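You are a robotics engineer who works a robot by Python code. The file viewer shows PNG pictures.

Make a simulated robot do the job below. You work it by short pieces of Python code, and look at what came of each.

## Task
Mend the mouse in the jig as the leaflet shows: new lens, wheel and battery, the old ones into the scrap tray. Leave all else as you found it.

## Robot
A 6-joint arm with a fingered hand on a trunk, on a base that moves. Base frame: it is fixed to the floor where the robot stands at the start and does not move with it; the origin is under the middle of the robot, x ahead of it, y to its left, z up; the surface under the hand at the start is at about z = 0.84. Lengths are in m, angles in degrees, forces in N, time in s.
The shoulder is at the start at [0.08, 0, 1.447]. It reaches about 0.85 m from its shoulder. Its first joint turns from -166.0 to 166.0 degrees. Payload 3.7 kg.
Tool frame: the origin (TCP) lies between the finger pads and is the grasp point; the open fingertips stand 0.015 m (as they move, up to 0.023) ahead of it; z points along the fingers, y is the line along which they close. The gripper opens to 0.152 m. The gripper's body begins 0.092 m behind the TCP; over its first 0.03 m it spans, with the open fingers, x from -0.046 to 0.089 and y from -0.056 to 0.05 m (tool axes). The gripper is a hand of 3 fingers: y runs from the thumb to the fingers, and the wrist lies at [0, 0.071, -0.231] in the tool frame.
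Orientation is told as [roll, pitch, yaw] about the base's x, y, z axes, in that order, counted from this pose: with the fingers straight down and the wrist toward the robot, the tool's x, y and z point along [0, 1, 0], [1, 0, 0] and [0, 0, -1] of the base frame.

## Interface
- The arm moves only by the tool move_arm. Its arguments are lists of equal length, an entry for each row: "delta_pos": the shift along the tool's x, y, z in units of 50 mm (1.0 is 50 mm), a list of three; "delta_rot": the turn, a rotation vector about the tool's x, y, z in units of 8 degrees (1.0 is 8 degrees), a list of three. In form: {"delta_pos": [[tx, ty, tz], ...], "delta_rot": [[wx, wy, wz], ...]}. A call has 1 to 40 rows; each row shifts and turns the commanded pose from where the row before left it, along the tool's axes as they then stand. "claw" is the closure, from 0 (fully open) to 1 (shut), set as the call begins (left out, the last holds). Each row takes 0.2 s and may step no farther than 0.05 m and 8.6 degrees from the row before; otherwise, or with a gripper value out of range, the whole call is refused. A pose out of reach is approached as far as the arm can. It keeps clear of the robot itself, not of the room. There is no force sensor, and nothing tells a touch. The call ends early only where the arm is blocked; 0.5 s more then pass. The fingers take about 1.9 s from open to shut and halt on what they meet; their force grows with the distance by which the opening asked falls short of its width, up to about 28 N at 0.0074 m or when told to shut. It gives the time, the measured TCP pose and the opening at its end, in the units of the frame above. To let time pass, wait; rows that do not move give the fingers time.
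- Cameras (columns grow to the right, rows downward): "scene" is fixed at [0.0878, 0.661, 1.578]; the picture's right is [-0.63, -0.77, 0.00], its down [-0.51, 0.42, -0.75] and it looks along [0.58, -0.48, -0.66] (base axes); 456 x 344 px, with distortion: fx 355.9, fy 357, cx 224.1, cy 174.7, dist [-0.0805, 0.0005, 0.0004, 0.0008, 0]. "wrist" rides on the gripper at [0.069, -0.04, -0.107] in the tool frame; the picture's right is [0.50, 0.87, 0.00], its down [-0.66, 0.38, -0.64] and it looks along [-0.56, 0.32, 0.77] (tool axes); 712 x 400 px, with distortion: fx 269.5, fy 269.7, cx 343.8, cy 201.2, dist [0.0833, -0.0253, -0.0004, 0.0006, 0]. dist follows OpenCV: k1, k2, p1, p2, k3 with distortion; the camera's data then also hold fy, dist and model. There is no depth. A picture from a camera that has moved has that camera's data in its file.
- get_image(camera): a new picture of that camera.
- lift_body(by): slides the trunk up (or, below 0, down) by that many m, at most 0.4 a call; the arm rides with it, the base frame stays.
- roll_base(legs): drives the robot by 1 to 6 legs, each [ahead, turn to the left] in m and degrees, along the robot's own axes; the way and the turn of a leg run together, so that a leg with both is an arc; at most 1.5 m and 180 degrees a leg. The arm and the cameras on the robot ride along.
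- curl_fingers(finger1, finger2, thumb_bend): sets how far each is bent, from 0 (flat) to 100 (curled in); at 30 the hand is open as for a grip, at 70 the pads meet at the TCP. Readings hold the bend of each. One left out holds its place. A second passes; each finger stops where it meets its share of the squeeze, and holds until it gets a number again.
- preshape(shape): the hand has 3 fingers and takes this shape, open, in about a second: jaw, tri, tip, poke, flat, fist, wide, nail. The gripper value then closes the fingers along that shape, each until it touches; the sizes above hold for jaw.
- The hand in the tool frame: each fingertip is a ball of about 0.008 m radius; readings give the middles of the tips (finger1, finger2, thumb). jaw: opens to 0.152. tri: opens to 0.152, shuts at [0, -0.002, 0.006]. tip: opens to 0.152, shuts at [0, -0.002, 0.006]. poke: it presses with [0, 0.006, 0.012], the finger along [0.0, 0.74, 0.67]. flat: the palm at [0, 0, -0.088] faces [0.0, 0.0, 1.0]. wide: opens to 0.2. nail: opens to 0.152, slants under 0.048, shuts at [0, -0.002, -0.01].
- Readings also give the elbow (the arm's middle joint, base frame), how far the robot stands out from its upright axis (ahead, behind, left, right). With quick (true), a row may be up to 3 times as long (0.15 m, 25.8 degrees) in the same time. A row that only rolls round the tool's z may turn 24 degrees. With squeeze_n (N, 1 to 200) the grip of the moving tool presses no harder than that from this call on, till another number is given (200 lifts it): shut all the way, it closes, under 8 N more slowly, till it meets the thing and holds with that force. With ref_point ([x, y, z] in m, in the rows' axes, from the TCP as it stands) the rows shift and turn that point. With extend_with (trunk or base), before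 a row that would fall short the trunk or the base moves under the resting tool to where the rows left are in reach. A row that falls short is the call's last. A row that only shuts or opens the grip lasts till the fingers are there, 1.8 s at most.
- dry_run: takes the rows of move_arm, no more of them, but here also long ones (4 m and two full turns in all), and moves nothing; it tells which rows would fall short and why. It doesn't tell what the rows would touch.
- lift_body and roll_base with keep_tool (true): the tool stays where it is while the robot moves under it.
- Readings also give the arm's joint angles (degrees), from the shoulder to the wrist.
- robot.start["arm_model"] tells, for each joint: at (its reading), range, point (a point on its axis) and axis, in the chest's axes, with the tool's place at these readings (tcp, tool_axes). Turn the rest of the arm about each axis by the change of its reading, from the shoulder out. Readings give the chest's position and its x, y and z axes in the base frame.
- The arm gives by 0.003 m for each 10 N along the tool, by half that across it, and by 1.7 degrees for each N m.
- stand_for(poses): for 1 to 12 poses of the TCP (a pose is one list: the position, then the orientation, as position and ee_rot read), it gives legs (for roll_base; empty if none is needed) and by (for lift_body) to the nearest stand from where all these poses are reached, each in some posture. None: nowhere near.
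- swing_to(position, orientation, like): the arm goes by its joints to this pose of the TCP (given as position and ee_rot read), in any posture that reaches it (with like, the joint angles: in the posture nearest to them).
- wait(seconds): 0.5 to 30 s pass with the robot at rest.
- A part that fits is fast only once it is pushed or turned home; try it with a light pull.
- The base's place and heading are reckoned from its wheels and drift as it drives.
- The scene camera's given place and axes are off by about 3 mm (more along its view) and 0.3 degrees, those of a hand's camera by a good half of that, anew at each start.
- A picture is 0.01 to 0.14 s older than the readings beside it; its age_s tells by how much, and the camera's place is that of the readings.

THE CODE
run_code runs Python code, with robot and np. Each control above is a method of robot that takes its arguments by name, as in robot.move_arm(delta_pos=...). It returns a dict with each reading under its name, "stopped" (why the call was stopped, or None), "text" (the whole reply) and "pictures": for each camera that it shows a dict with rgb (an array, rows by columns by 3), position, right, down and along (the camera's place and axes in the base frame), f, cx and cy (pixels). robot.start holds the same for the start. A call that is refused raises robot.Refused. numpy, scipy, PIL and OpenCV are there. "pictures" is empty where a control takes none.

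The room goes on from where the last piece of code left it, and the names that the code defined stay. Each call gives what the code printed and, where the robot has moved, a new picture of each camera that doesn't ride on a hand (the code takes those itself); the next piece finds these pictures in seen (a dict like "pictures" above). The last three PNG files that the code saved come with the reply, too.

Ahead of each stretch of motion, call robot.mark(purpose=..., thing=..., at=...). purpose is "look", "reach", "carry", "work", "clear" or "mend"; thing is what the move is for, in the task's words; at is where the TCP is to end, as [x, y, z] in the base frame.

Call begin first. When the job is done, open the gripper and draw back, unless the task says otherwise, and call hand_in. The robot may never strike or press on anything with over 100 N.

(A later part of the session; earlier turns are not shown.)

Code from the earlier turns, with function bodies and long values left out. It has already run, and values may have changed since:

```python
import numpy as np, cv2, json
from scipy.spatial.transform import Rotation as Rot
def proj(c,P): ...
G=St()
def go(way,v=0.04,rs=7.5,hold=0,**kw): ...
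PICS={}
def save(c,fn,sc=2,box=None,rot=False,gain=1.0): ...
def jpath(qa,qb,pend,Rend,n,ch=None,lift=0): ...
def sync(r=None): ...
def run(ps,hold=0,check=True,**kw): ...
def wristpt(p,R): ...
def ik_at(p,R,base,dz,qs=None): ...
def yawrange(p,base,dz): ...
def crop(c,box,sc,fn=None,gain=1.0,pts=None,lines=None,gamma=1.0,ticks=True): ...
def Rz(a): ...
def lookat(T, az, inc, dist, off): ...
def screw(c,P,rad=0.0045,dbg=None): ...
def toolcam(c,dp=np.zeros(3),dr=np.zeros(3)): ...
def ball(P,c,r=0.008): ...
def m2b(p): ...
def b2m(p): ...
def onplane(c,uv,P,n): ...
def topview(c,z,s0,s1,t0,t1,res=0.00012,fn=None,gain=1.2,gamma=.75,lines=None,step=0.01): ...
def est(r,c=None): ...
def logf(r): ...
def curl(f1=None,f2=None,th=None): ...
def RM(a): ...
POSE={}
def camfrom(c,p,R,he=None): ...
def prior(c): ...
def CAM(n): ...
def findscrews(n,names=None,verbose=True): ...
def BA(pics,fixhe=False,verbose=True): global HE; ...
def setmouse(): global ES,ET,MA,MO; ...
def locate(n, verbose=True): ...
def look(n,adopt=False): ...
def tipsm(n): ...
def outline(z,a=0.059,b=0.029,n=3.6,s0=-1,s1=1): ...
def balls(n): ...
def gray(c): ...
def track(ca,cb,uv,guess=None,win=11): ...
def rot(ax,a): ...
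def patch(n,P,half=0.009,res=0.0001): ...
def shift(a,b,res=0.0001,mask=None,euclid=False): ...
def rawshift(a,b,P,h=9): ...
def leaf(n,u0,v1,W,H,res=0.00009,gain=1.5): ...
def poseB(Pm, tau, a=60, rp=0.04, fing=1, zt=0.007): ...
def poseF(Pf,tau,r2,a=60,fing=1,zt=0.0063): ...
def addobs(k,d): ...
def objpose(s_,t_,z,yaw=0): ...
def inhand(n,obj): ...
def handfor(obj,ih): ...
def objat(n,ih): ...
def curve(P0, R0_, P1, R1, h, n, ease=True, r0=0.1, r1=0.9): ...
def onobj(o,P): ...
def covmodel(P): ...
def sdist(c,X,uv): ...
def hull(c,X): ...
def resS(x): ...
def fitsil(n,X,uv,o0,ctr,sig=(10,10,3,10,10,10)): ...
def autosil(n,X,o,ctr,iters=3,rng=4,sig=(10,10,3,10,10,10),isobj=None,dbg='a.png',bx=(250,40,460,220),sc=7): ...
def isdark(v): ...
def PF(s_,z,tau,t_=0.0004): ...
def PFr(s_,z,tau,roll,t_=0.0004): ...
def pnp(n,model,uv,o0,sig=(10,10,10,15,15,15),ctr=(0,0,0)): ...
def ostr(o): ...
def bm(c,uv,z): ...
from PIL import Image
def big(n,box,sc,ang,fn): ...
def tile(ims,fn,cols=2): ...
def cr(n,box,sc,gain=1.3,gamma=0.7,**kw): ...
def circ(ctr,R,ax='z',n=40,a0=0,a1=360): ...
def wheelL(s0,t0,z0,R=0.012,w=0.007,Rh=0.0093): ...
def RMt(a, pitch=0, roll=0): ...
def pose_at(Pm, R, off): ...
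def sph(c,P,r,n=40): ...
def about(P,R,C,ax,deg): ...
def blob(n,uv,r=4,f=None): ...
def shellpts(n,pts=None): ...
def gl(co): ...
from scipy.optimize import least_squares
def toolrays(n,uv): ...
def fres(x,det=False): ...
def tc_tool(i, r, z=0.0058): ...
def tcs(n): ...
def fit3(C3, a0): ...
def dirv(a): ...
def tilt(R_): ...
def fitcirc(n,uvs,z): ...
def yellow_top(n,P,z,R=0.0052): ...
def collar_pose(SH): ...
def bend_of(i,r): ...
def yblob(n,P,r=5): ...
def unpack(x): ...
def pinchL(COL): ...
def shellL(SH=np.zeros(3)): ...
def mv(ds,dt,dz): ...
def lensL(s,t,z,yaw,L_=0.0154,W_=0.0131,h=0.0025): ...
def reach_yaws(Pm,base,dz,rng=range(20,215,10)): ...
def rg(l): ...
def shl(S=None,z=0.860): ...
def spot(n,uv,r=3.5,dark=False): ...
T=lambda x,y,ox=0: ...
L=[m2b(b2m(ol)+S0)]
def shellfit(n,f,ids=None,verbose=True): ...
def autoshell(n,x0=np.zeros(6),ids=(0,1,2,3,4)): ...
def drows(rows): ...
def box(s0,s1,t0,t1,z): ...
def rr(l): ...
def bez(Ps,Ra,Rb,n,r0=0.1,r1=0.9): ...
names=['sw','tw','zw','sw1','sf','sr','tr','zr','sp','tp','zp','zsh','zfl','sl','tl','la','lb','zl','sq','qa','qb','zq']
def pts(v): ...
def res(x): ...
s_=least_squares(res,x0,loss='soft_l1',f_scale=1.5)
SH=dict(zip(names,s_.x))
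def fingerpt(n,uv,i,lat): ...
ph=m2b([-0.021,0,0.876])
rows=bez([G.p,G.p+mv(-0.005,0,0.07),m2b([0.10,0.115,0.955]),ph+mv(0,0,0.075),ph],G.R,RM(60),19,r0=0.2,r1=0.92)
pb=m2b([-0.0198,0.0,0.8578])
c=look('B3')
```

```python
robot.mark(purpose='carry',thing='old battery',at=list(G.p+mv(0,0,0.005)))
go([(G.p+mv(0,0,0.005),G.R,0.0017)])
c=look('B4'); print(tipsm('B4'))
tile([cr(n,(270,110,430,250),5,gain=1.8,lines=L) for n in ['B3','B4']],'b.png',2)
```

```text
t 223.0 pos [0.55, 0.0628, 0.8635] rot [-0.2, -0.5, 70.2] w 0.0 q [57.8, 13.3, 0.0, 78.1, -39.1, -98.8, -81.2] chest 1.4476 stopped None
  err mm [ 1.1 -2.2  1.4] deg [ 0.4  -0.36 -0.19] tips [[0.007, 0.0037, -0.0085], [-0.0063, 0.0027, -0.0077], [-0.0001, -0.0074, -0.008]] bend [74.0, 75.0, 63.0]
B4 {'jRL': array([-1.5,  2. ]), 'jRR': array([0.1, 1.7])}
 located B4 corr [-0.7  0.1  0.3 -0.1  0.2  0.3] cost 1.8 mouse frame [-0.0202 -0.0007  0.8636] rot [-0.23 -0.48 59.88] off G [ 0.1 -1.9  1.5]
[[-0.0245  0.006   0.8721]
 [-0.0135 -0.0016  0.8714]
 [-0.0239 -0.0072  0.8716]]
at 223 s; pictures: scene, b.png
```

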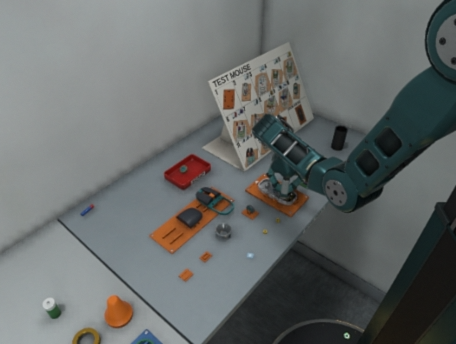

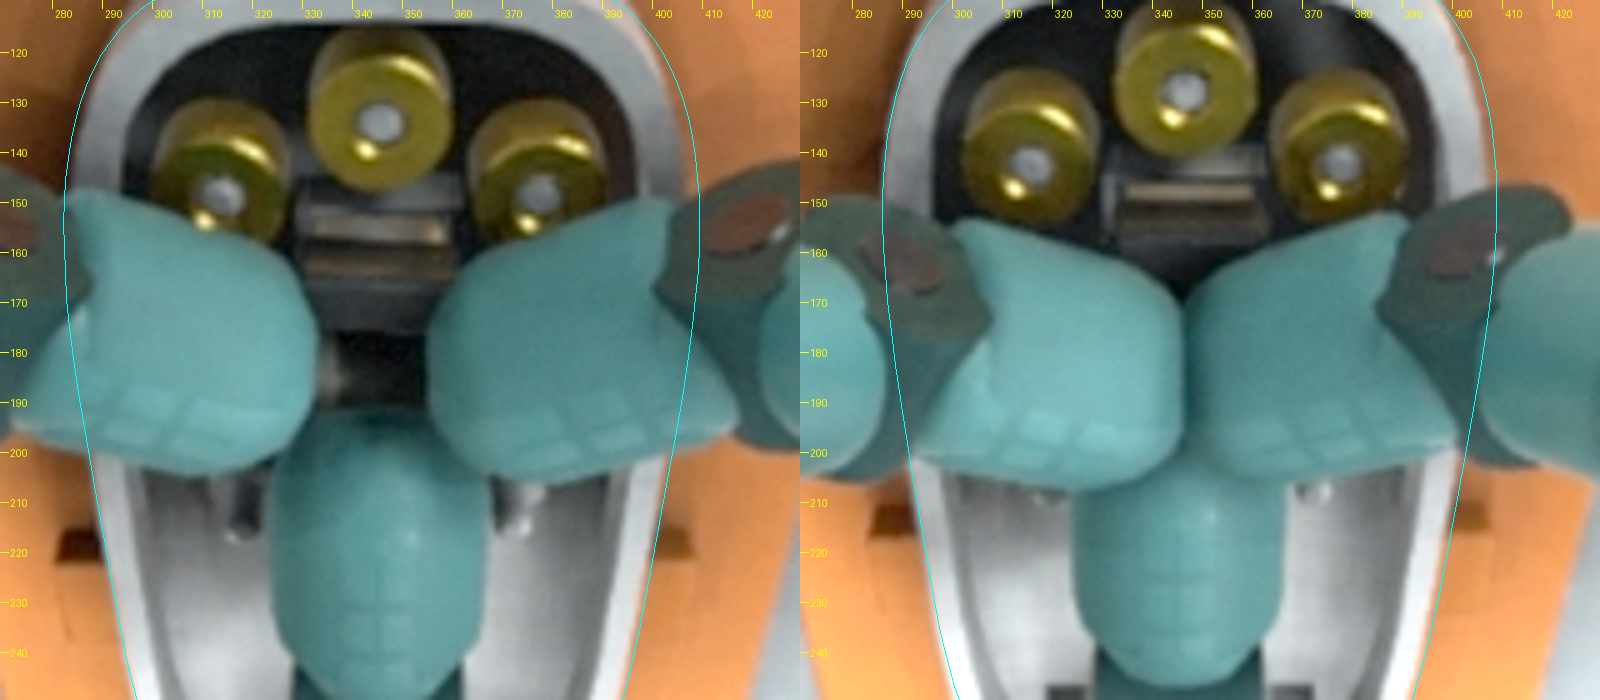

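```python
SP={k:np.array(v)*1e-3 for k,v in pts(SH).items()}
def shp(n,extra={},ids=('w0','w1','w2'),d0=None,verbose=True):
    d0=np.zeros(4) if d0 is None else d0
    def X(d,ks): return m2b(np.array([SP[k] for k in ks])@Rz(d[3]).T+d[:3]*1e-3)
    o={k:spot(n,u,4.5) for k,u in zip(ids,proj(CAM(n),X(d0,ids)))}; o.update(extra); ks=list(o)
    s_=least_squares(lambda d:np.r_[((proj(CAM(n),X(d,ks))-np.array([o[k] for k in ks]))/0.25).ravel(),d[2]/0.7,d[3]/1.0],d0)
    if verbose: print(n,'shell ds,dt,dz,yaw',s_.x.round(2),'sd',np.sqrt(np.diag(np.linalg.inv(s_.jac.T@s_.jac))).round(2),'res',np.abs(s_.fun[:-2]).max().round(1),'TCP in shell',((b2m(POSE[n][0])-s_.x[:3]*1e-3)@Rz(s_.x[3])*1e3).round(1))
    return s_.x
shp('B1',dict(pR=spot('B1',(319.5,214.2),2.5),pL=spot('B1',(374.5,214),2.5)));shp('B3');shp('B4');shp('B0')
p1=G.p.copy()
robot.mark(purpose='mend',thing='old battery',at=list(p1+mv(0,0,-0.007)))
run([(p1+mv(0,0.0003,0.001),G.R)]*2,claw=0.84,squeeze_n=5)
go([(p1+mv(0.0002,0.0003,-0.0068),G.R,0.002)],hold=1)
c=look('B5'); shp('B5',dict(pR=spot('B5',proj(c,m2b(SP['pR'][None]))[0],2.5),pL=spot('B5',proj(c,m2b(SP['pL'][None]))[0],2.5))); print(tipsm('B5'))
tile([cr(n,(270,110,430,250),5,gain=1.6) for n in ['B2','B5']],'b.png',2)
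```

```text
B1 shell ds,dt,dz,yaw [-0.31 -0.22  0.17 -0.63] sd [0.17 0.09 0.26 0.14] res 5.5 TCP in shell [-19.3  -1.5 858.6]
B3 shell ds,dt,dz,yaw [ 0.73  0.41 -1.93 -0.13] sd [0.25 0.24 0.45 0.32] res 2.1 TCP in shell [-20.4  -0.4 860.3]
B4 shell ds,dt,dz,yaw [-0.02 -0.95 -0.22 -0.81] sd [0.25 0.24 0.46 0.32] res 0.4 TCP in shell [-20.2  -0.  863.8]
B0 shell ds,dt,dz,yaw [-0.05  0.11  0.68 -0.19] sd [0.25 0.25 0.5  0.33] res 2.9 TCP in shell [-21.1   0.5 874.9]
t 223.9 pos [0.5498, 0.0645, 0.8653] rot [-0.2, -0.5, 70.2] w 0.0222 q [57.6, 13.4, 0.0, 78.3, -39.1, -99.1, -81.3] chest 1.4476 stopped None
  err mm [ 0.9 -0.8  2.2] deg [ 0.4  -0.36 -0.19] tips [[0.0175, 0.0104, -0.0102], [-0.0164, 0.0094, -0.0092], [0.0002, -0.0206, -0.0097]] bend [70.0, 70.0, 55.0]
t 225.4 pos [0.5499, 0.0643, 0.8571] rot [-0.2, -0.5, 70.1] w 0.0239 q [57.5, 13.5, 0.0, 76.6, -39.0, -97.9, -80.1] chest 1.4476 stopped None
  err mm [ 0.8 -1.   1.8] deg [ 0.4  -0.36 -0.29] tips [[0.0175, 0.0104, -0.0102], [-0.0164, 0.0094, -0.0092], [0.0004, -0.0203, -0.0112]] bend [70.0, 70.0, 55.0]
B5 {'jRL': array([-2. , -0.2]), 'jRR': array([ 0. , -0.9])}
 located B5 corr [-0.1  0.4  1.  -0.2  0.3  1.1] cost 3.8 mouse frame [-0.0198  0.0004  0.8581] rot [-0.21 -0.43 59.82] off G [ 0.2 -1.1  2.8]
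B5 shell ds,dt,dz,yaw [ 1.   -0.43 -1.11 -0.7 ] sd [0.18 0.09 0.26 0.14] res 13.4 TCP in shell [-20.8   0.6 859.2]
[[-0.0297  0.0182  0.8683]
 [-0.0009  0.0003  0.8674]
 [-0.0304 -0.017   0.8691]]
at 225 s; pictures: scene, b.png
```

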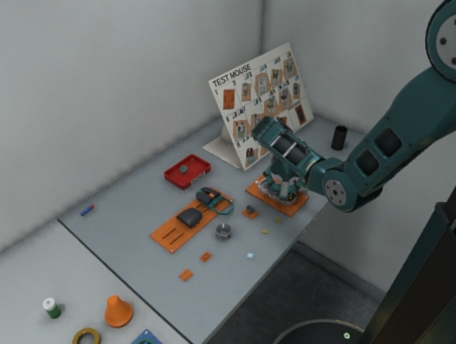

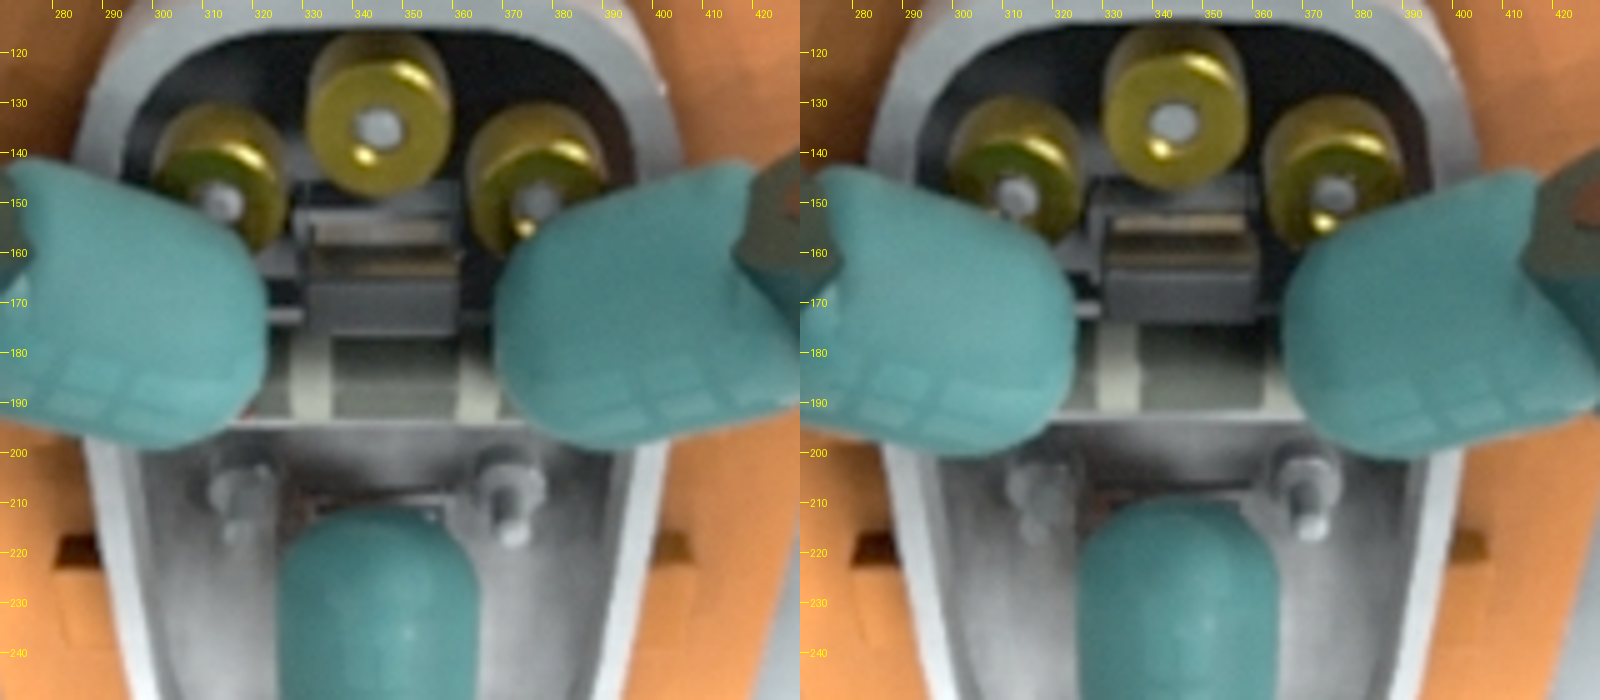

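```python
go([(G.p+mv(0,0,-0.002),G.R,0.001)],hold=1)
c=look('B6'); print(tipsm('B6'))
shp('B6',dict(pL=spot('B6',proj(c,m2b(SP['pL'][None]))[0],2.5)),ids=('w1',))
tile([cr(n,(270,110,430,250),5,gain=1.6) for n in ['B5','B6']],'b.png',2)
def diffim(a,b,fn,box=(100,60,620,330),sc=3):
    A=PICS[a]['rgb'].astype(float).mean(2);B=PICS[b]['rgb'].astype(float).mean(2)
    A=A/A.mean();B=B/B.mean(); im=np.clip(np.dstack([A,B,B])*130,0,255).astype('uint8')[box[1]:box[3],box[0]:box[2]]
    Image.fromarray(im).resize(((box[2]-box[0])*sc,(box[3]-box[1])*sc),Image.BICUBIC).save(fn)
diffim('B5','B6','a.png')
```

```text
t 226.4 pos [0.549, 0.0641, 0.8578] rot [-0.3, -0.3, 70.3] w 0.0239 q [57.5, 13.4, 0.0, 76.6, -39.1, -97.9, -80.1] chest 1.4472 stopped None
  err mm [-0.1 -1.2  4.5] deg [ 0.18 -0.38 -0.09] tips [[0.0184, 0.0105, -0.0094], [-0.0164, 0.0094, -0.0092], [-0.0001, -0.0205, -0.0095]] bend [70.0, 70.0, 56.0]
B6 {'jRL': array([-2.4,  0.5]), 'jRR': array([-1.3,  0.4])}
 located B6 corr [-0.3  0.6  0.3  0.   0.2 -0.1] cost 1.8 mouse frame [-0.0206  0.0004  0.8583] rot [-0.35 -0.32 59.84] off G [-0.6 -1.2  5. ]
[[-0.0313  0.0187  0.8676]
 [-0.0018  0.0003  0.8676]
 [-0.0309 -0.0174  0.8676]]
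B6 shell ds,dt,dz,yaw [-0.63  0.44  0.68  0.02] sd [0.26 0.13 0.37 0.2 ] res 0.5 TCP in shell [-19.9  -0.  857.6]
at 227 s; pictures: scene, b.png, a.png
```

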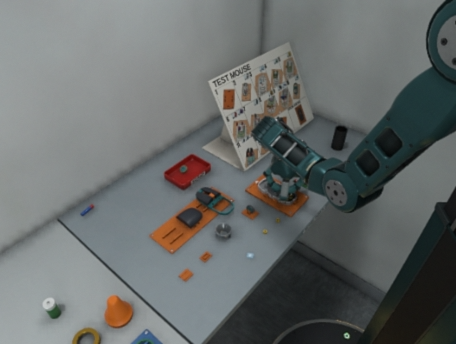

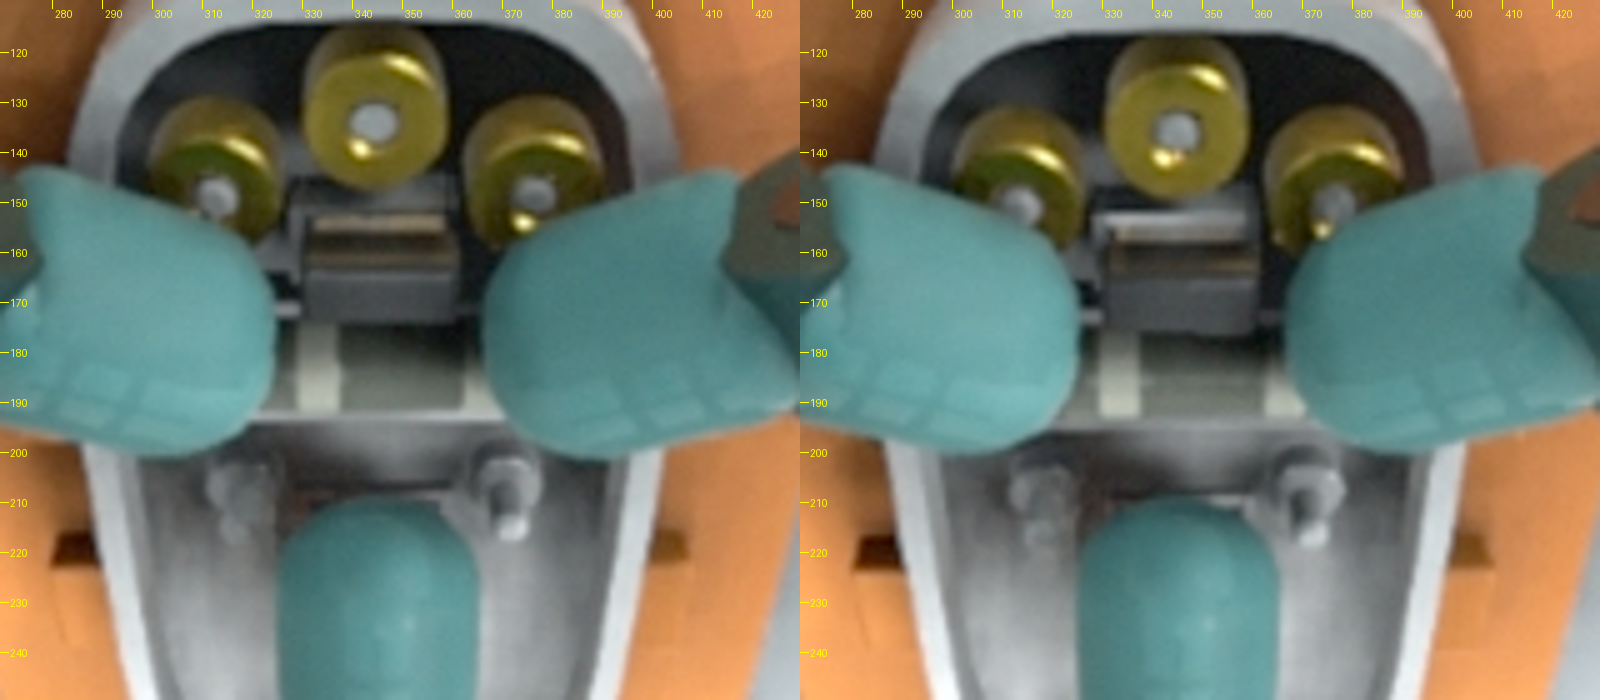

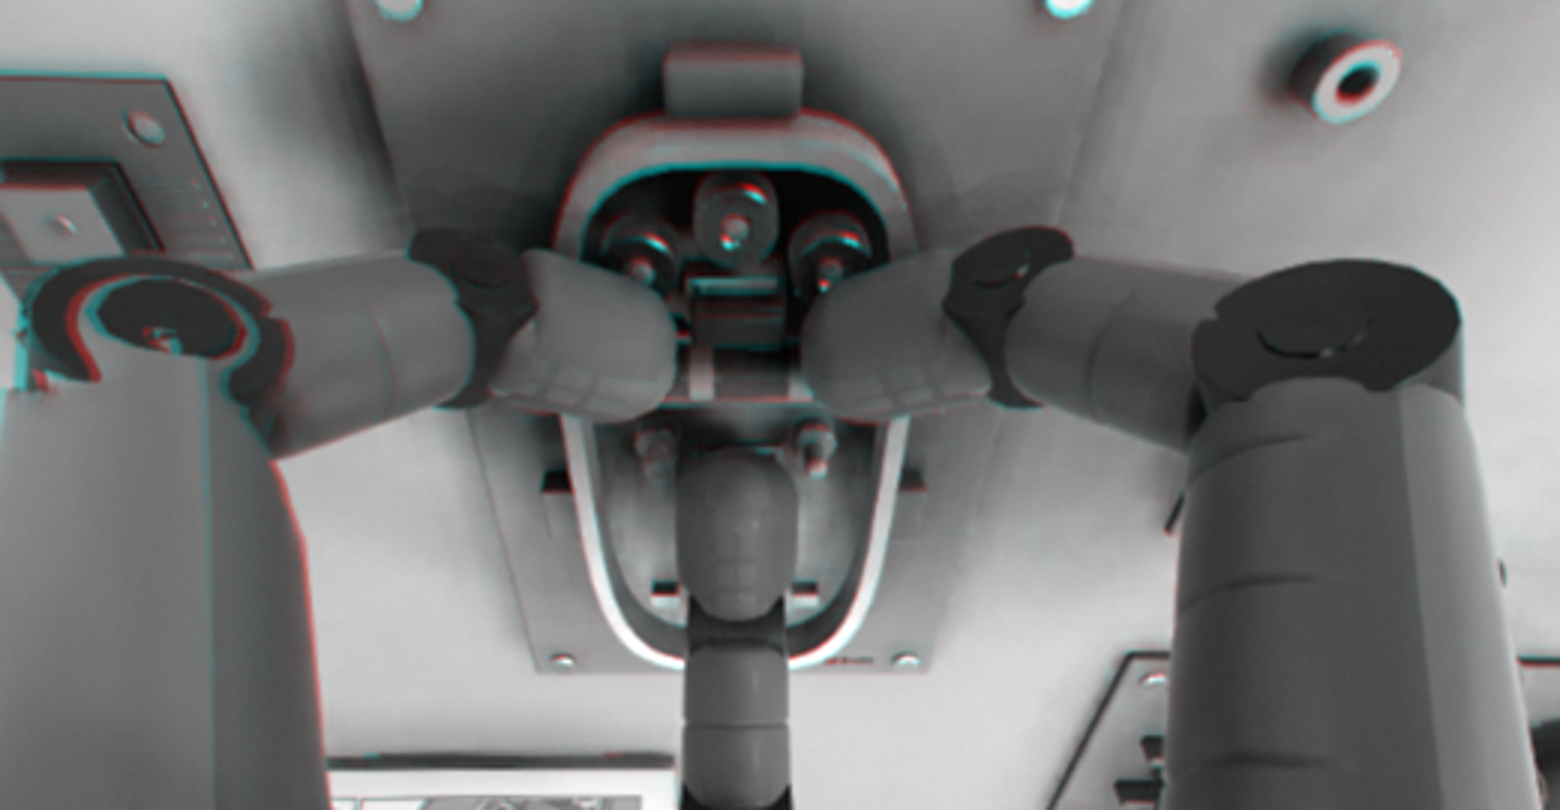

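```python
print(b2m(G.p))
pA=G.p+mv(0.0022,0,0.0022)
robot.mark(purpose='work',thing='old battery',at=list(pA+mv(0.016,0,0.009)))
run([(G.p+mv(0.0005,0,0.0022),G.R),(G.p+mv(0.0013,0,0.0022),G.R),(pA,G.R)],hold=1,claw=0.872,squeeze_n=12)
c=look('B7'); print(tipsm('B7'))
shp('B7',dict(pL=spot('B7',proj(c,m2b(SP['pL'][None]))[0],2.5)),ids=('w0','w1','w2'))
tile([cr(n,(270,110,430,250),5,gain=1.6) for n in ['B6','B7']],'b.png',2)
```

```text
[-0.0198  0.0015  0.8533]
t 228.1 pos [0.5524, 0.0647, 0.8576] rot [-0.3, -0.5, 70.4] w 0.0191 q [57.4, 13.7, 0.0, 76.3, -39.0, -97.9, -80.0] chest 1.447 stopped None
  err mm [ 1.2 -1.   2.1] deg [ 0.37 -0.45  0.01] tips [[0.0151, 0.0082, -0.0112], [-0.0147, 0.009, -0.0095], [-0.0004, -0.0171, -0.0111]] bend [72.0, 71.0, 57.0]
B7 {'jRL': array([-1.6, -0.1]), 'jRR': array([-0.8,  0.2])}
 located B7 corr [-0.2  0.4  0.3  0.1  0.2 -0.7] cost 1.0 mouse frame [-0.018   0.0007  0.8585] rot [-0.29 -0.48 59.93] off G [-0.2 -0.8  3. ]
[[-0.027   0.0154  0.8696]
 [-0.0008  0.0011  0.8681]
 [-0.0263 -0.0143  0.8694]]
B7 shell ds,dt,dz,yaw [-0.33  1.27 -0.01  1.14] sd [0.18 0.11 0.3  0.17] res 2.3 TCP in shell [-17.6  -0.2 858.5]
at 228 s; pictures: scene, b.png
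```

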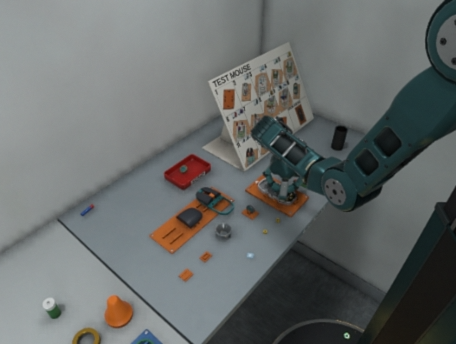

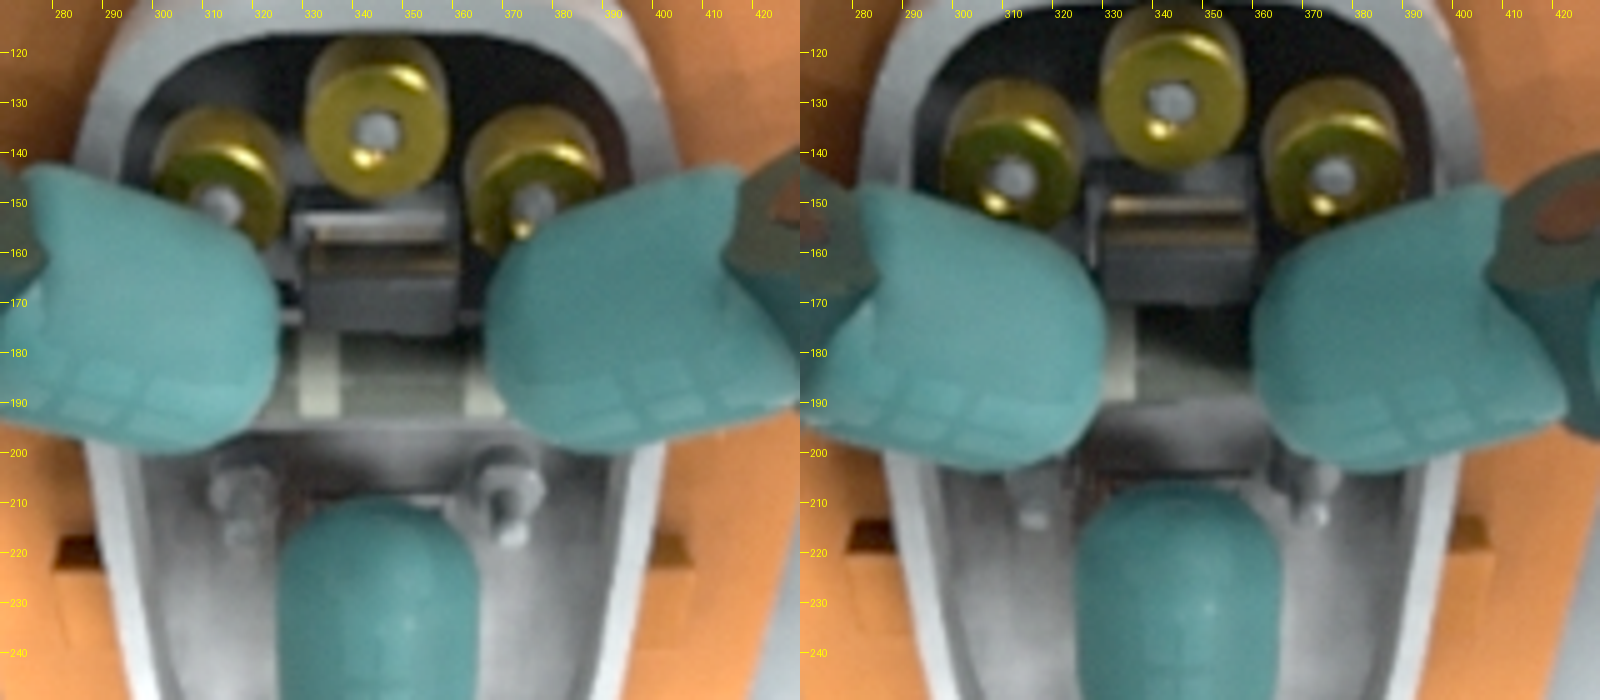

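```python
dd=s_.x[len(names):].reshape(-1,6) if len(s_.x)>30 else None
def sh2b(X,d): 
    X=np.array(X,float); return m2b((X-[0,0,0.855])@Rot.from_rotvec(np.radians(d[3:])).as_matrix().T+[0,0,0.855]+d[:3]*1e-3)
def batL(sb,zb,d,ts=(-0.0215,-0.0127,-0.0085,0.0082,0.0118,0.0215),R=0.00515):
    a=np.radians(np.linspace(-20,200,30)); return [sh2b(np.c_[sb+R*np.cos(a),0*a+t,zb+R*np.sin(a)],d) for t in ts]
def ribL(d): return [(sh2b([SP[a],SP[b]],d),'red') for a,b in (('FR','FL'),('RR','RL'))]
ims=[]
for zb in (0.8545,0.8565):
    ims+=[cr('W0',(400,55,470,140),8,gain=1.3,lines=batL(-0.0212,zb,dd[0])+ribL(dd[0])),cr('R5',(368,278,422,328),13,gain=1.1,lines=batL(-0.0212,zb,dd[1])+ribL(dd[1]))]
tile(ims,'b.png',2)
```

```text
at 228 s; pictures: b.png
```

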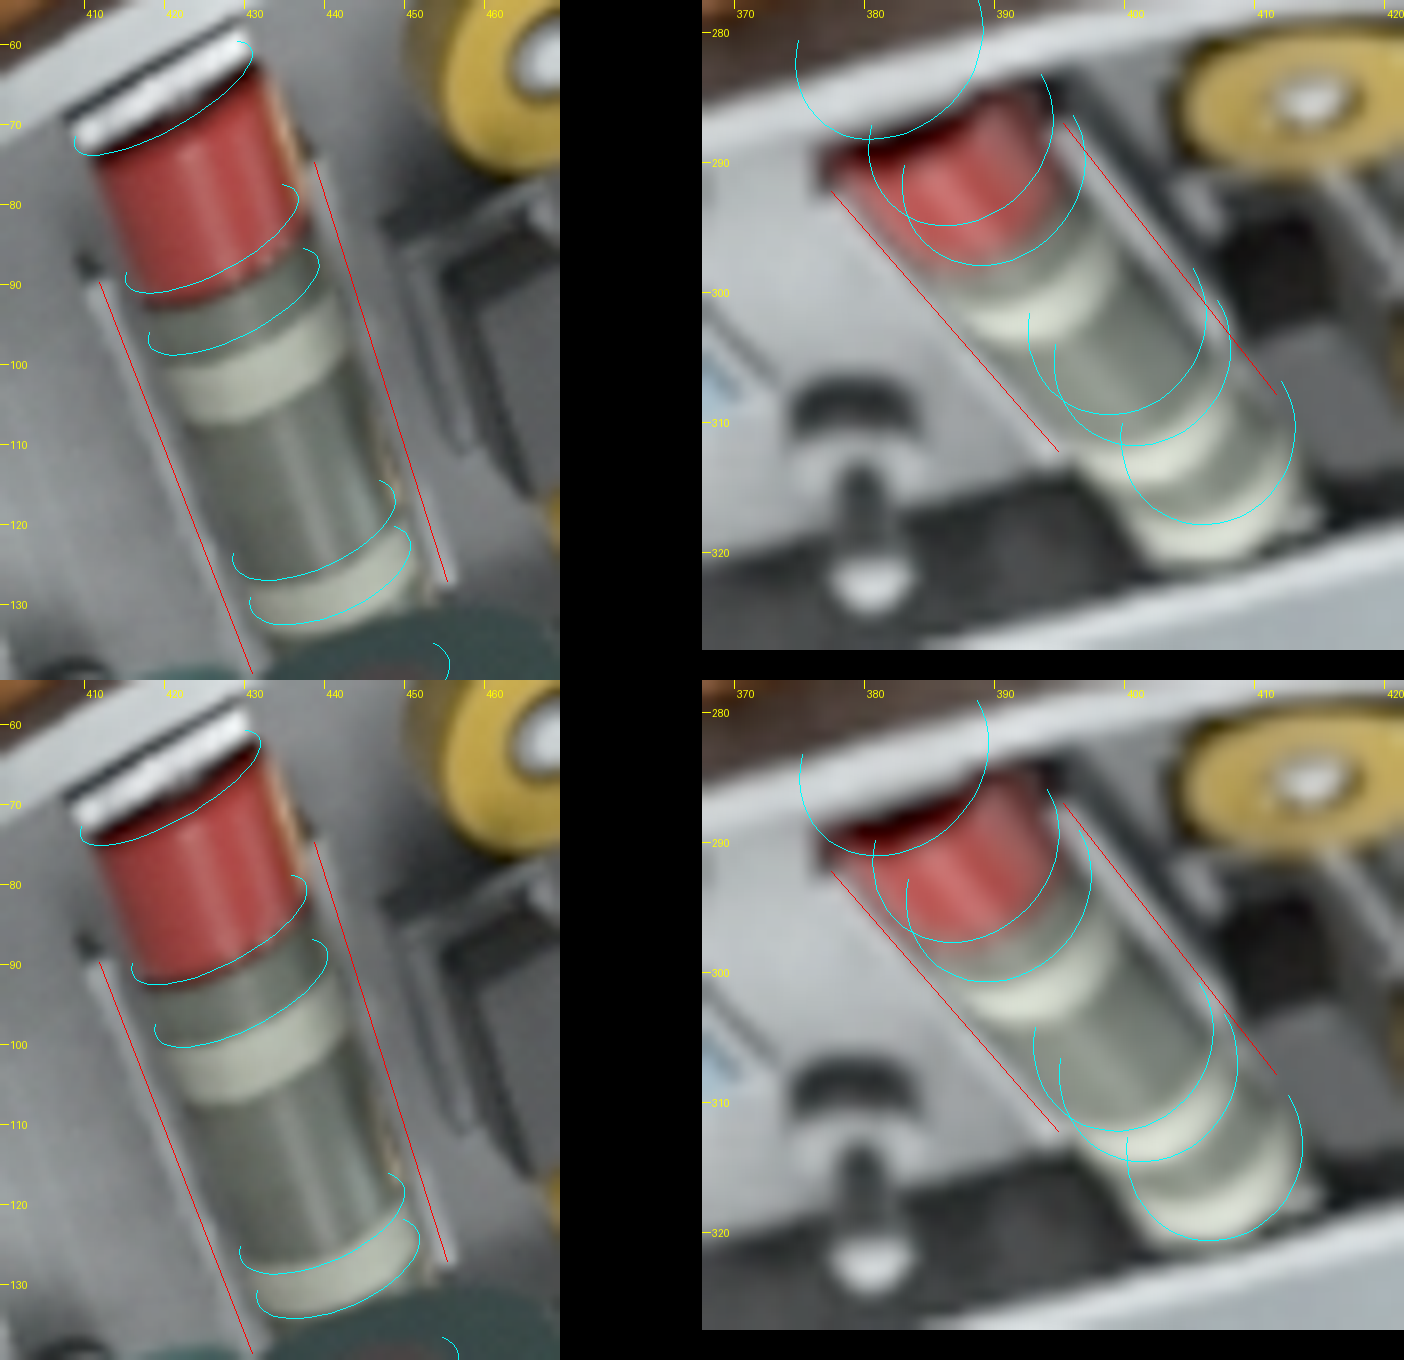

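```python
pA=G.p+mv(0.0013,0,0)
def rollp(psi):
    al=np.radians(60+0.39*psi);ps_=np.radians(psi)
    S=5.15*np.array([-np.cos(ps_),np.sin(ps_)])+13.15*np.array([-np.cos(al),np.sin(al)]); S-=np.array([-5.15-13.15*0.5,13.15*0.866]); return mv(S[0]*1e-3,0,S[1]*1e-3)
run([(pA,G.R)]+[(pA+rollp(a),G.R) for a in (8,16,24,32,40)])
c=look('B8'); print(tipsm('B8'))
shp('B8',ids=('w0','w1','w2'),d0=np.array([0.5,0.5,0,0.5]))
tile([cr(n,(270,110,430,250),5,gain=1.6) for n in ['B7','B8']],'b.png',2)
```

```text
t 229.9 pos [0.5576, 0.0669, 0.8619] rot [-0.2, -0.5, 70.4] w 0.0191 q [57.1, 14.8, 0.0, 75.5, -38.9, -98.3, -80.0] chest 1.447 stopped None
  err mm [0.7 0.2 1.7] deg [ 0.4  -0.36  0.01] tips [[0.0163, 0.0096, -0.0103], [-0.0147, 0.009, -0.0095], [-0.0011, -0.0187, -0.0089]] bend [71.0, 71.0, 57.0]
B8 {'jRL': array([-1.8,  0.6]), 'jRR': array([0.8, 0.7])}
 located B8 corr [-0.4  0.1  1.  -0.   0.5 -0.3] cost 3.0 mouse frame [-0.0115  0.0014  0.8616] rot [-0.26 -0.43 59.94] off G [ 0.3 -0.1  1.5]
[[-0.0209  0.0178  0.8719]
 [ 0.0056  0.0018  0.8713]
 [-0.02   -0.0154  0.8704]]
B8 shell ds,dt,dz,yaw [ 0.5  -0.13 -0.78 -0.74] sd [0.21 0.22 0.44 0.29] res 2.3 TCP in shell [-12.    1.4 862.4]
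at 230 s; pictures: scene, b.png
```

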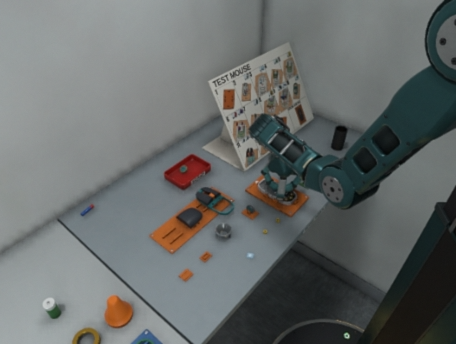

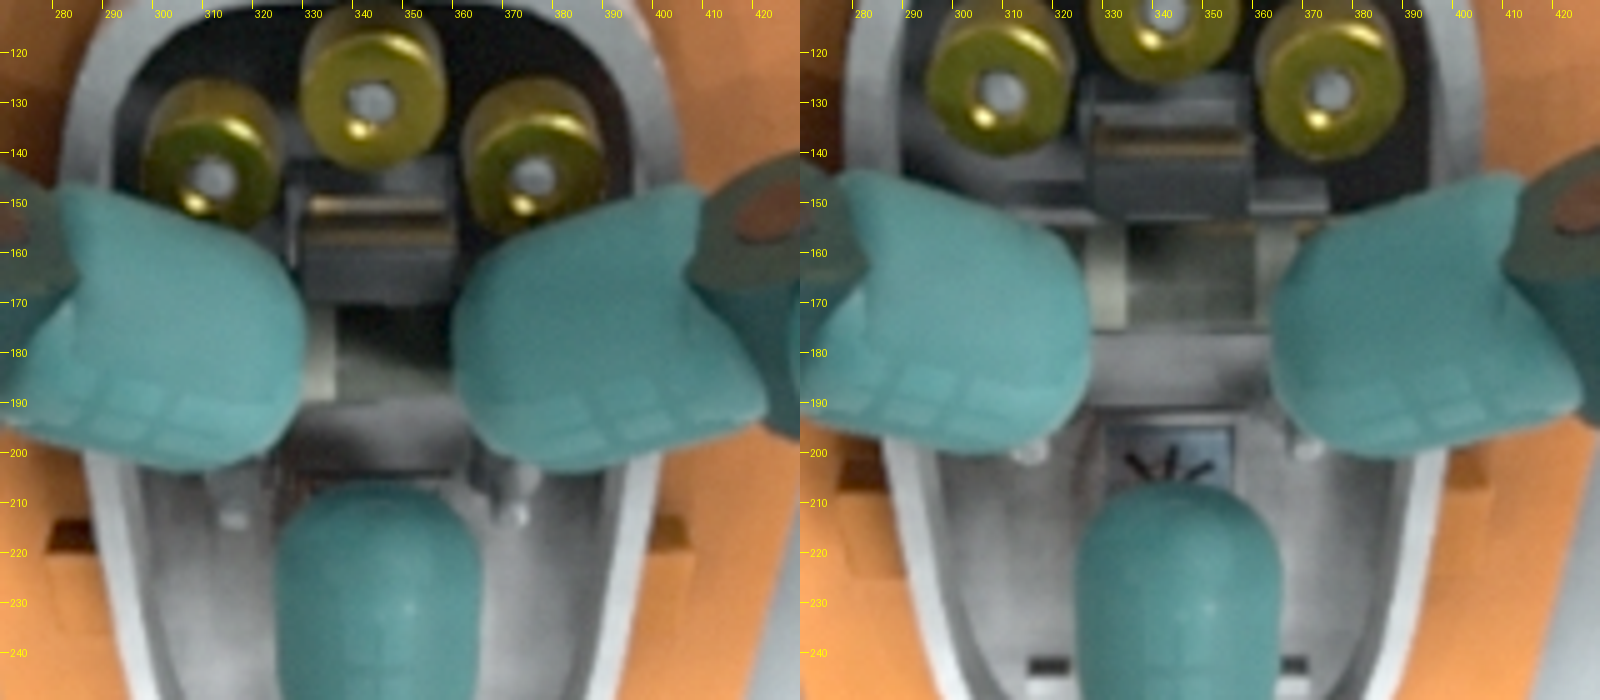

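```python
Rb=RMt(60,4.5)
pB=m2b([-0.0203,0.0008,0.8545])
robot.mark(purpose='mend',thing='old battery',at=list(pB))
go([(m2b([-0.0135,0.001,0.8615]),G.R,0.003),(pB+mv(0,0,0.0065),Rb,0.0035),(pB,Rb,0.002)],hold=1,claw=0.855,squeeze_n=5)
c=look('B9'); print(tipsm('B9'))
shp('B9',dict(pL=spot('B9',proj(c,m2b(SP['pL'][None]))[0],2.5)),ids=('w1',),d0=np.array([0.5,0.,0,0.]))
tile([cr(n,(270,110,430,250),5,gain=1.6) for n in ['B6','B9']],'b.png',2)
```

```text
t 231.6 pos [0.5477, 0.0648, 0.8551] rot [3.7, 2.0, 70.2] w 0.0222 q [56.8, 16.7, 0.0, 70.6, -40.5, -99.7, -80.6] chest 1.4469 stopped None
  err mm [-1.   0.3  0.6] deg [ 0.17 -0.27 -0.26] tips [[0.0172, 0.0105, -0.0101], [-0.0174, 0.0103, -0.0085], [0.0007, -0.0192, -0.0093]] bend [71.0, 70.0, 56.0]
B9 {'jRL': array([0.6, 0.2]), 'jRR': array([2. , 0.2])}
 located B9 corr [-0.1 -0.5  0.6 -0.1  0.3  0.2] cost 1.9 mouse frame [-0.0216  0.0001  0.8564] rot [ 3.68  2.04 59.83] off G [-1.1 -0.9  1.9]
[[-0.0304  0.0178  0.8672]
 [-0.0008  0.0002  0.8634]
 [-0.0311 -0.0162  0.8664]]
B9 shell ds,dt,dz,yaw [0.07 0.53 0.1  0.18] sd [0.23 0.13 0.37 0.2 ] res 0.1 TCP in shell [-21.6  -0.4 856.3]
at 232 s; pictures: scene, b.png
```

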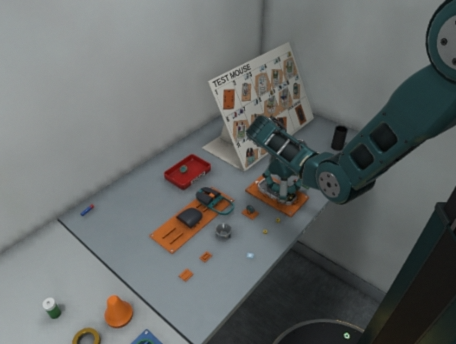

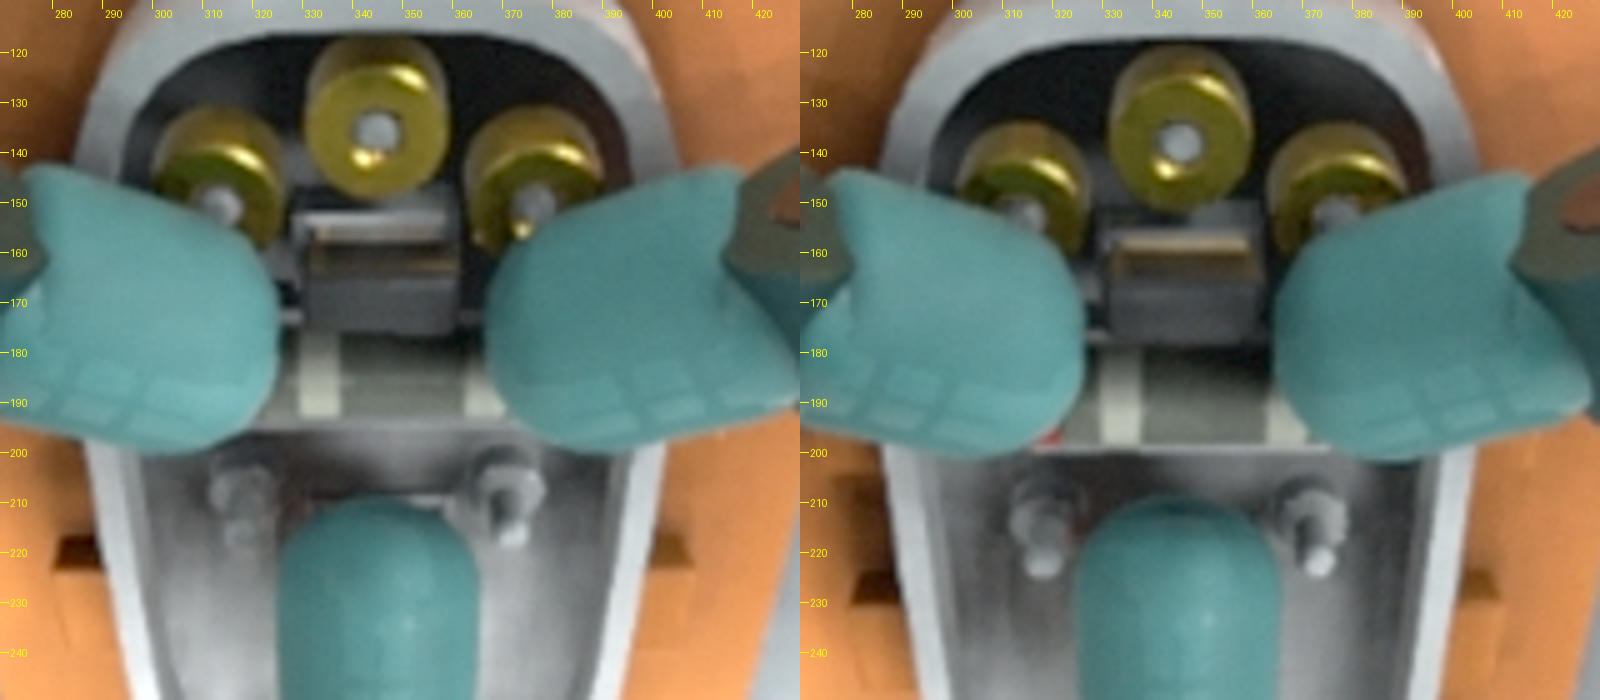

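```python
run([(G.p+mv(0.0006,0.0002,0),G.R)],hold=2,claw=1.0,squeeze_n=4)
c=look('B10'); print(tipsm('B10'))
shp('B10',ids=('w0','w1','w2'),d0=np.array([0.,0.5,0,0.]))
tile([cr(n,(270,110,430,250),5,gain=1.6) for n in ['B3','B10']],'b.png',2)
```

```text
t 232.9 pos [0.5466, 0.0629, 0.8567] rot [3.7, 2.1, 70.2] w 0.0141 q [56.8, 16.7, 0.0, 70.7, -40.6, -99.8, -80.6] chest 1.4482 stopped None
  err mm [-2.7 -1.9  2.2] deg [ 0.07 -0.24 -0.26] tips [[0.0143, 0.0079, -0.0104], [-0.0115, 0.0075, -0.0104], [-0.0005, -0.0162, -0.01]] bend [71.0, 73.0, 58.0]
B10 {'jRL': array([-0.8,  0.4]), 'jRR': array([1.1, 0.5])}
 located B10 corr [-0.3 -0.1  0.8 -0.   0.3 -0.2] cost 2.1 mouse frame [-0.023  -0.0001  0.8567] rot [ 3.67  2.11 59.82] off G [-3.1 -1.7  2.2]
[[-0.0306  0.0139  0.8677]
 [-0.0086  0.0005  0.866 ]
 [-0.03   -0.0144  0.8672]]
B10 shell ds,dt,dz,yaw [-1.36  2.38  6.08  2.47] sd [0.21 0.23 0.42 0.3 ] res 11.3 TCP in shell [-21.8  -1.6 850.6]
at 233 s; pictures: scene, b.png
```

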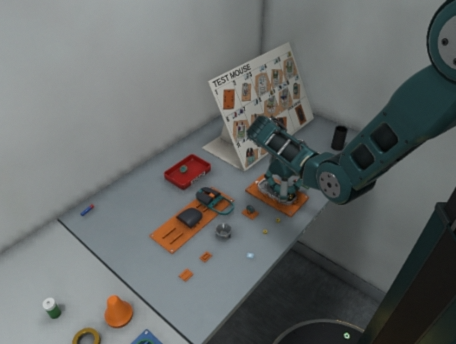

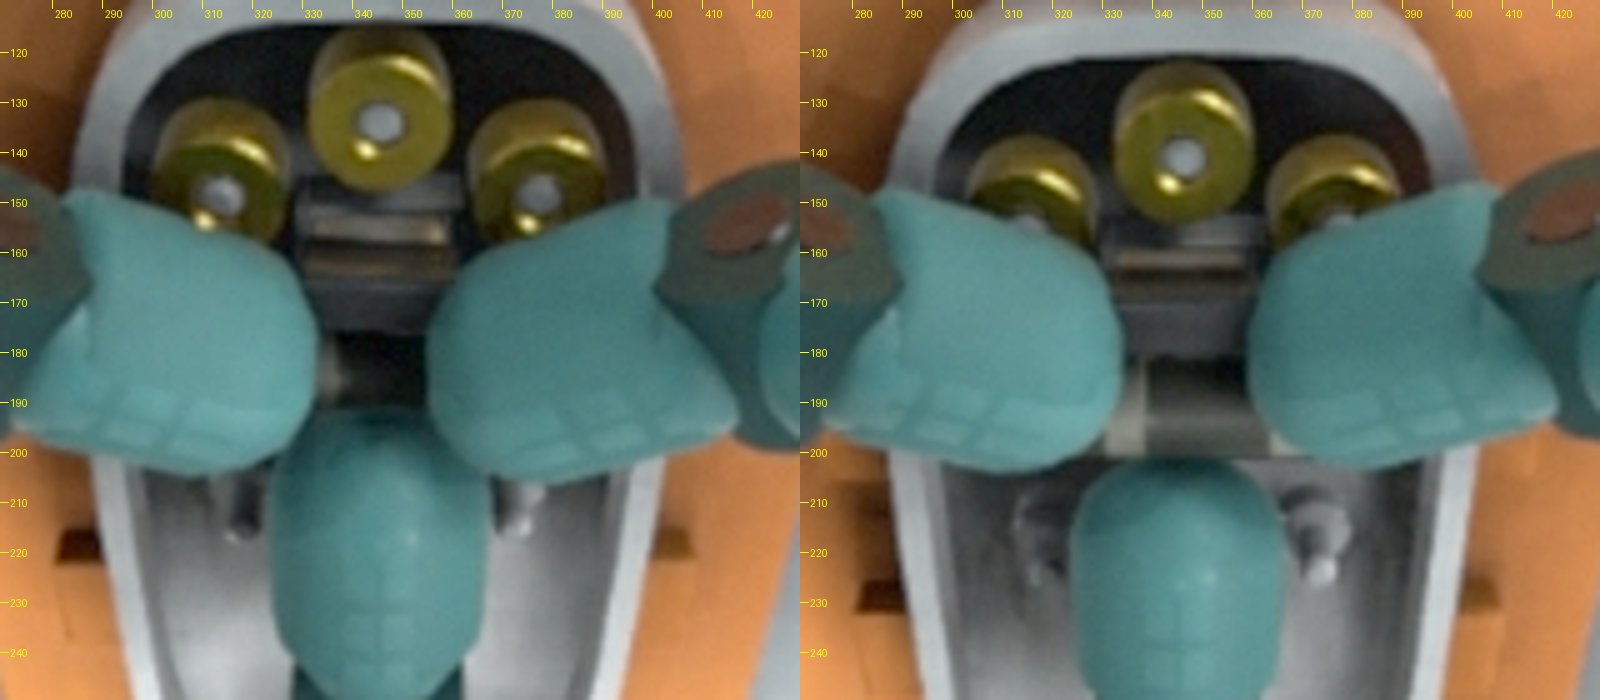

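```python
Rb=RMt(60,1.5)
run([(G.p,G.R)],hold=1,claw=0.862,squeeze_n=4)
go([(G.p+mv(0.0022,0.0004,0.0006),Rb,0.0012)],hold=2)
c=look('B11'); print(tipsm('B11'))
def shp2(n,d0=(0,0.3,0,0)):
    c=CAM(n); d0=np.array(d0,float); X=lambda k:m2b((SP[k]@Rz(d0[3]).T+d0[:3]*1e-3)[None])
    return shp(n,dict(pL=spot(n,proj(c,X('pL'))[0],2.5)),ids=('w1',),d0=d0)
shp2('B11')
tile([cr(n,(270,110,430,250),5,gain=1.6) for n in ['B9','B11']],'b.png',2)
```

```text
t 234.2 pos [0.5469, 0.0648, 0.8553] rot [3.9, 2.1, 70.1] w 0.0216 q [56.8, 17.0, 0.0, 70.2, -40.5, -99.8, -80.5] chest 1.4468 stopped None
  err mm [-2.4 -0.   0.8] deg [ 0.14 -0.05 -0.37] tips [[0.0176, 0.011, -0.0098], [-0.0139, 0.0085, -0.0102], [0.0005, -0.0197, -0.0101]] bend [69.0, 71.0, 56.0]
t 235.5 pos [0.5479, 0.0642, 0.8566] rot [1.6, 0.7, 70.0] w 0.0205 q [57.2, 15.2, 0.0, 73.5, -39.7, -98.9, -80.1] chest 1.4473 stopped None
  err mm [-3.5 -1.4  1.5] deg [ 0.15  0.27 -0.4 ] tips [[0.0184, 0.0108, -0.0096], [-0.0139, 0.0085, -0.0102], [0.0, -0.0189, -0.009]] bend [69.0, 71.0, 56.0]
B11 {'jRL': array([-0.4, -1.3]), 'jRR': array([-0.2, -1.2])}
 located B11 corr [ 0.3  0.2  0.4 -0.   0.2 -0.1] cost 0.9 mouse frame [-0.0211  0.0002  0.8574] rot [ 1.64  0.73 59.6 ] off G [-3.3 -1.8  2.3]
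[[-0.0312  0.0188  0.8674]
 [-0.0045  0.0004  0.8671]
 [-0.0303 -0.0161  0.8666]]
B11 shell ds,dt,dz,yaw [-0.1   0.69  0.38  1.01] sd [0.24 0.13 0.37 0.2 ] res 0.2 TCP in shell [-21.   -0.1 857. ]
at 236 s; pictures: scene, b.png
```

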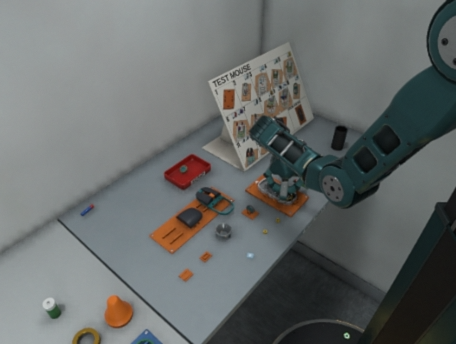

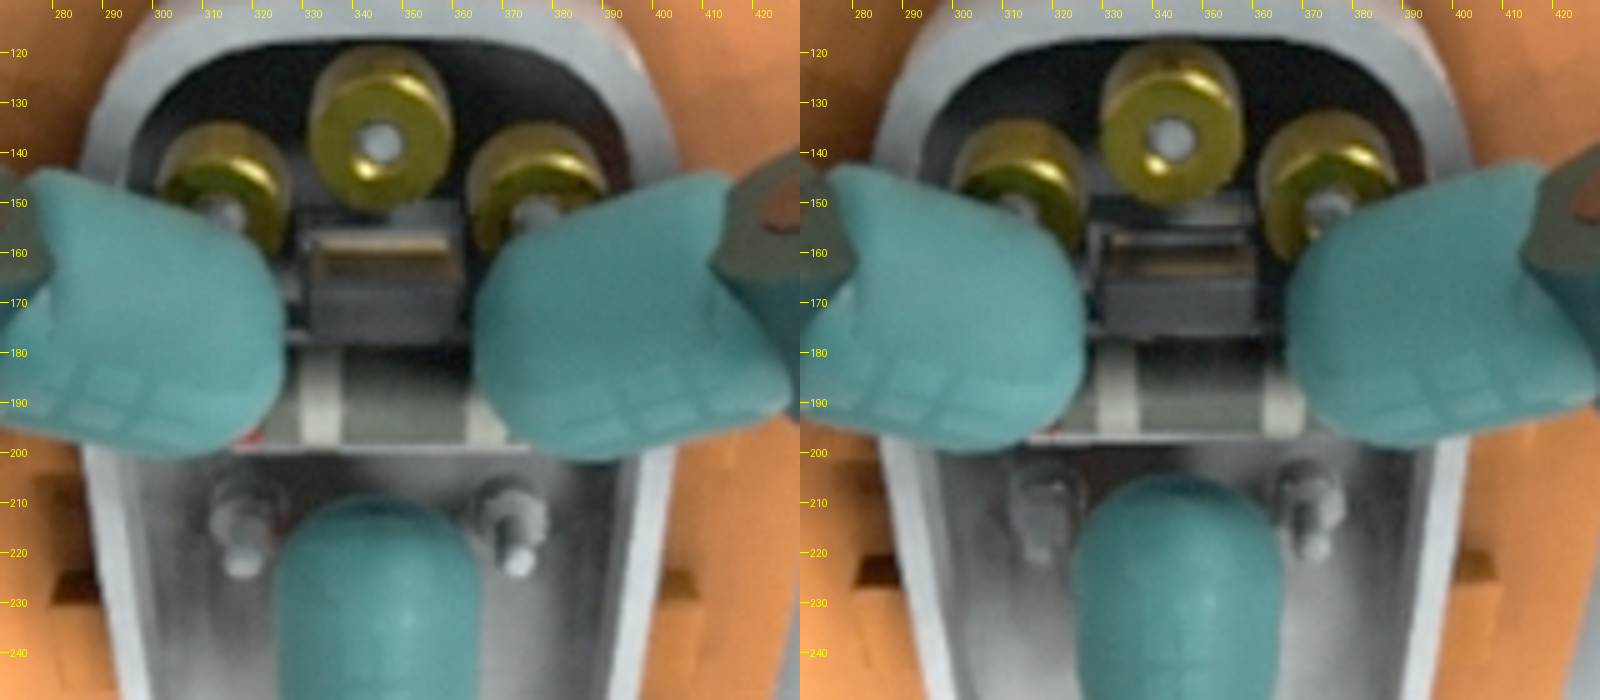

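```python
run([(G.p+mv(0.0003,0,0.0003),G.R)],hold=2,claw=1.0,squeeze_n=4)
c=look('B12'); print(tipsm('B12'))
shp2('B12')
tile([cr(n,(270,110,430,250),5,gain=1.6) for n in ['B10','B12']],'b.png',2)
```

```text
t 237.2 pos [0.5484, 0.064, 0.8577] rot [1.8, 0.7, 70.1] w 0.0126 q [57.2, 15.0, 0.0, 73.7, -39.7, -98.9, -80.4] chest 1.4473 stopped None
  err mm [-3.2 -1.7  2.3] deg [ 0.22  0.45 -0.3 ] tips [[0.0154, 0.0091, -0.0091], [-0.0072, 0.0043, -0.0122], [-0.0005, -0.0153, -0.0101]] bend [71.0, 75.0, 58.0]
B12 {'jRL': array([0.5, 1.6]), 'jRR': array([3.2, 1.2])}
 located B12 corr [-0.5 -0.7  0.9 -0.3  0.3  0.9] cost 4.9 mouse frame [-0.0223  0.0001  0.8573] rot [ 1.75  0.67 59.74] off G [-4.7 -2.2  1.9]
[[-0.0307  0.0156  0.8668]
 [-0.0135  0.0001  0.8692]
 [-0.0292 -0.0135  0.8676]]
B12 shell ds,dt,dz,yaw [-0.46  0.6   0.75  0.05] sd [0.25 0.13 0.38 0.2 ] res 0.6 TCP in shell [-21.8  -0.5 856.6]
at 237 s; pictures: scene, b.png
```

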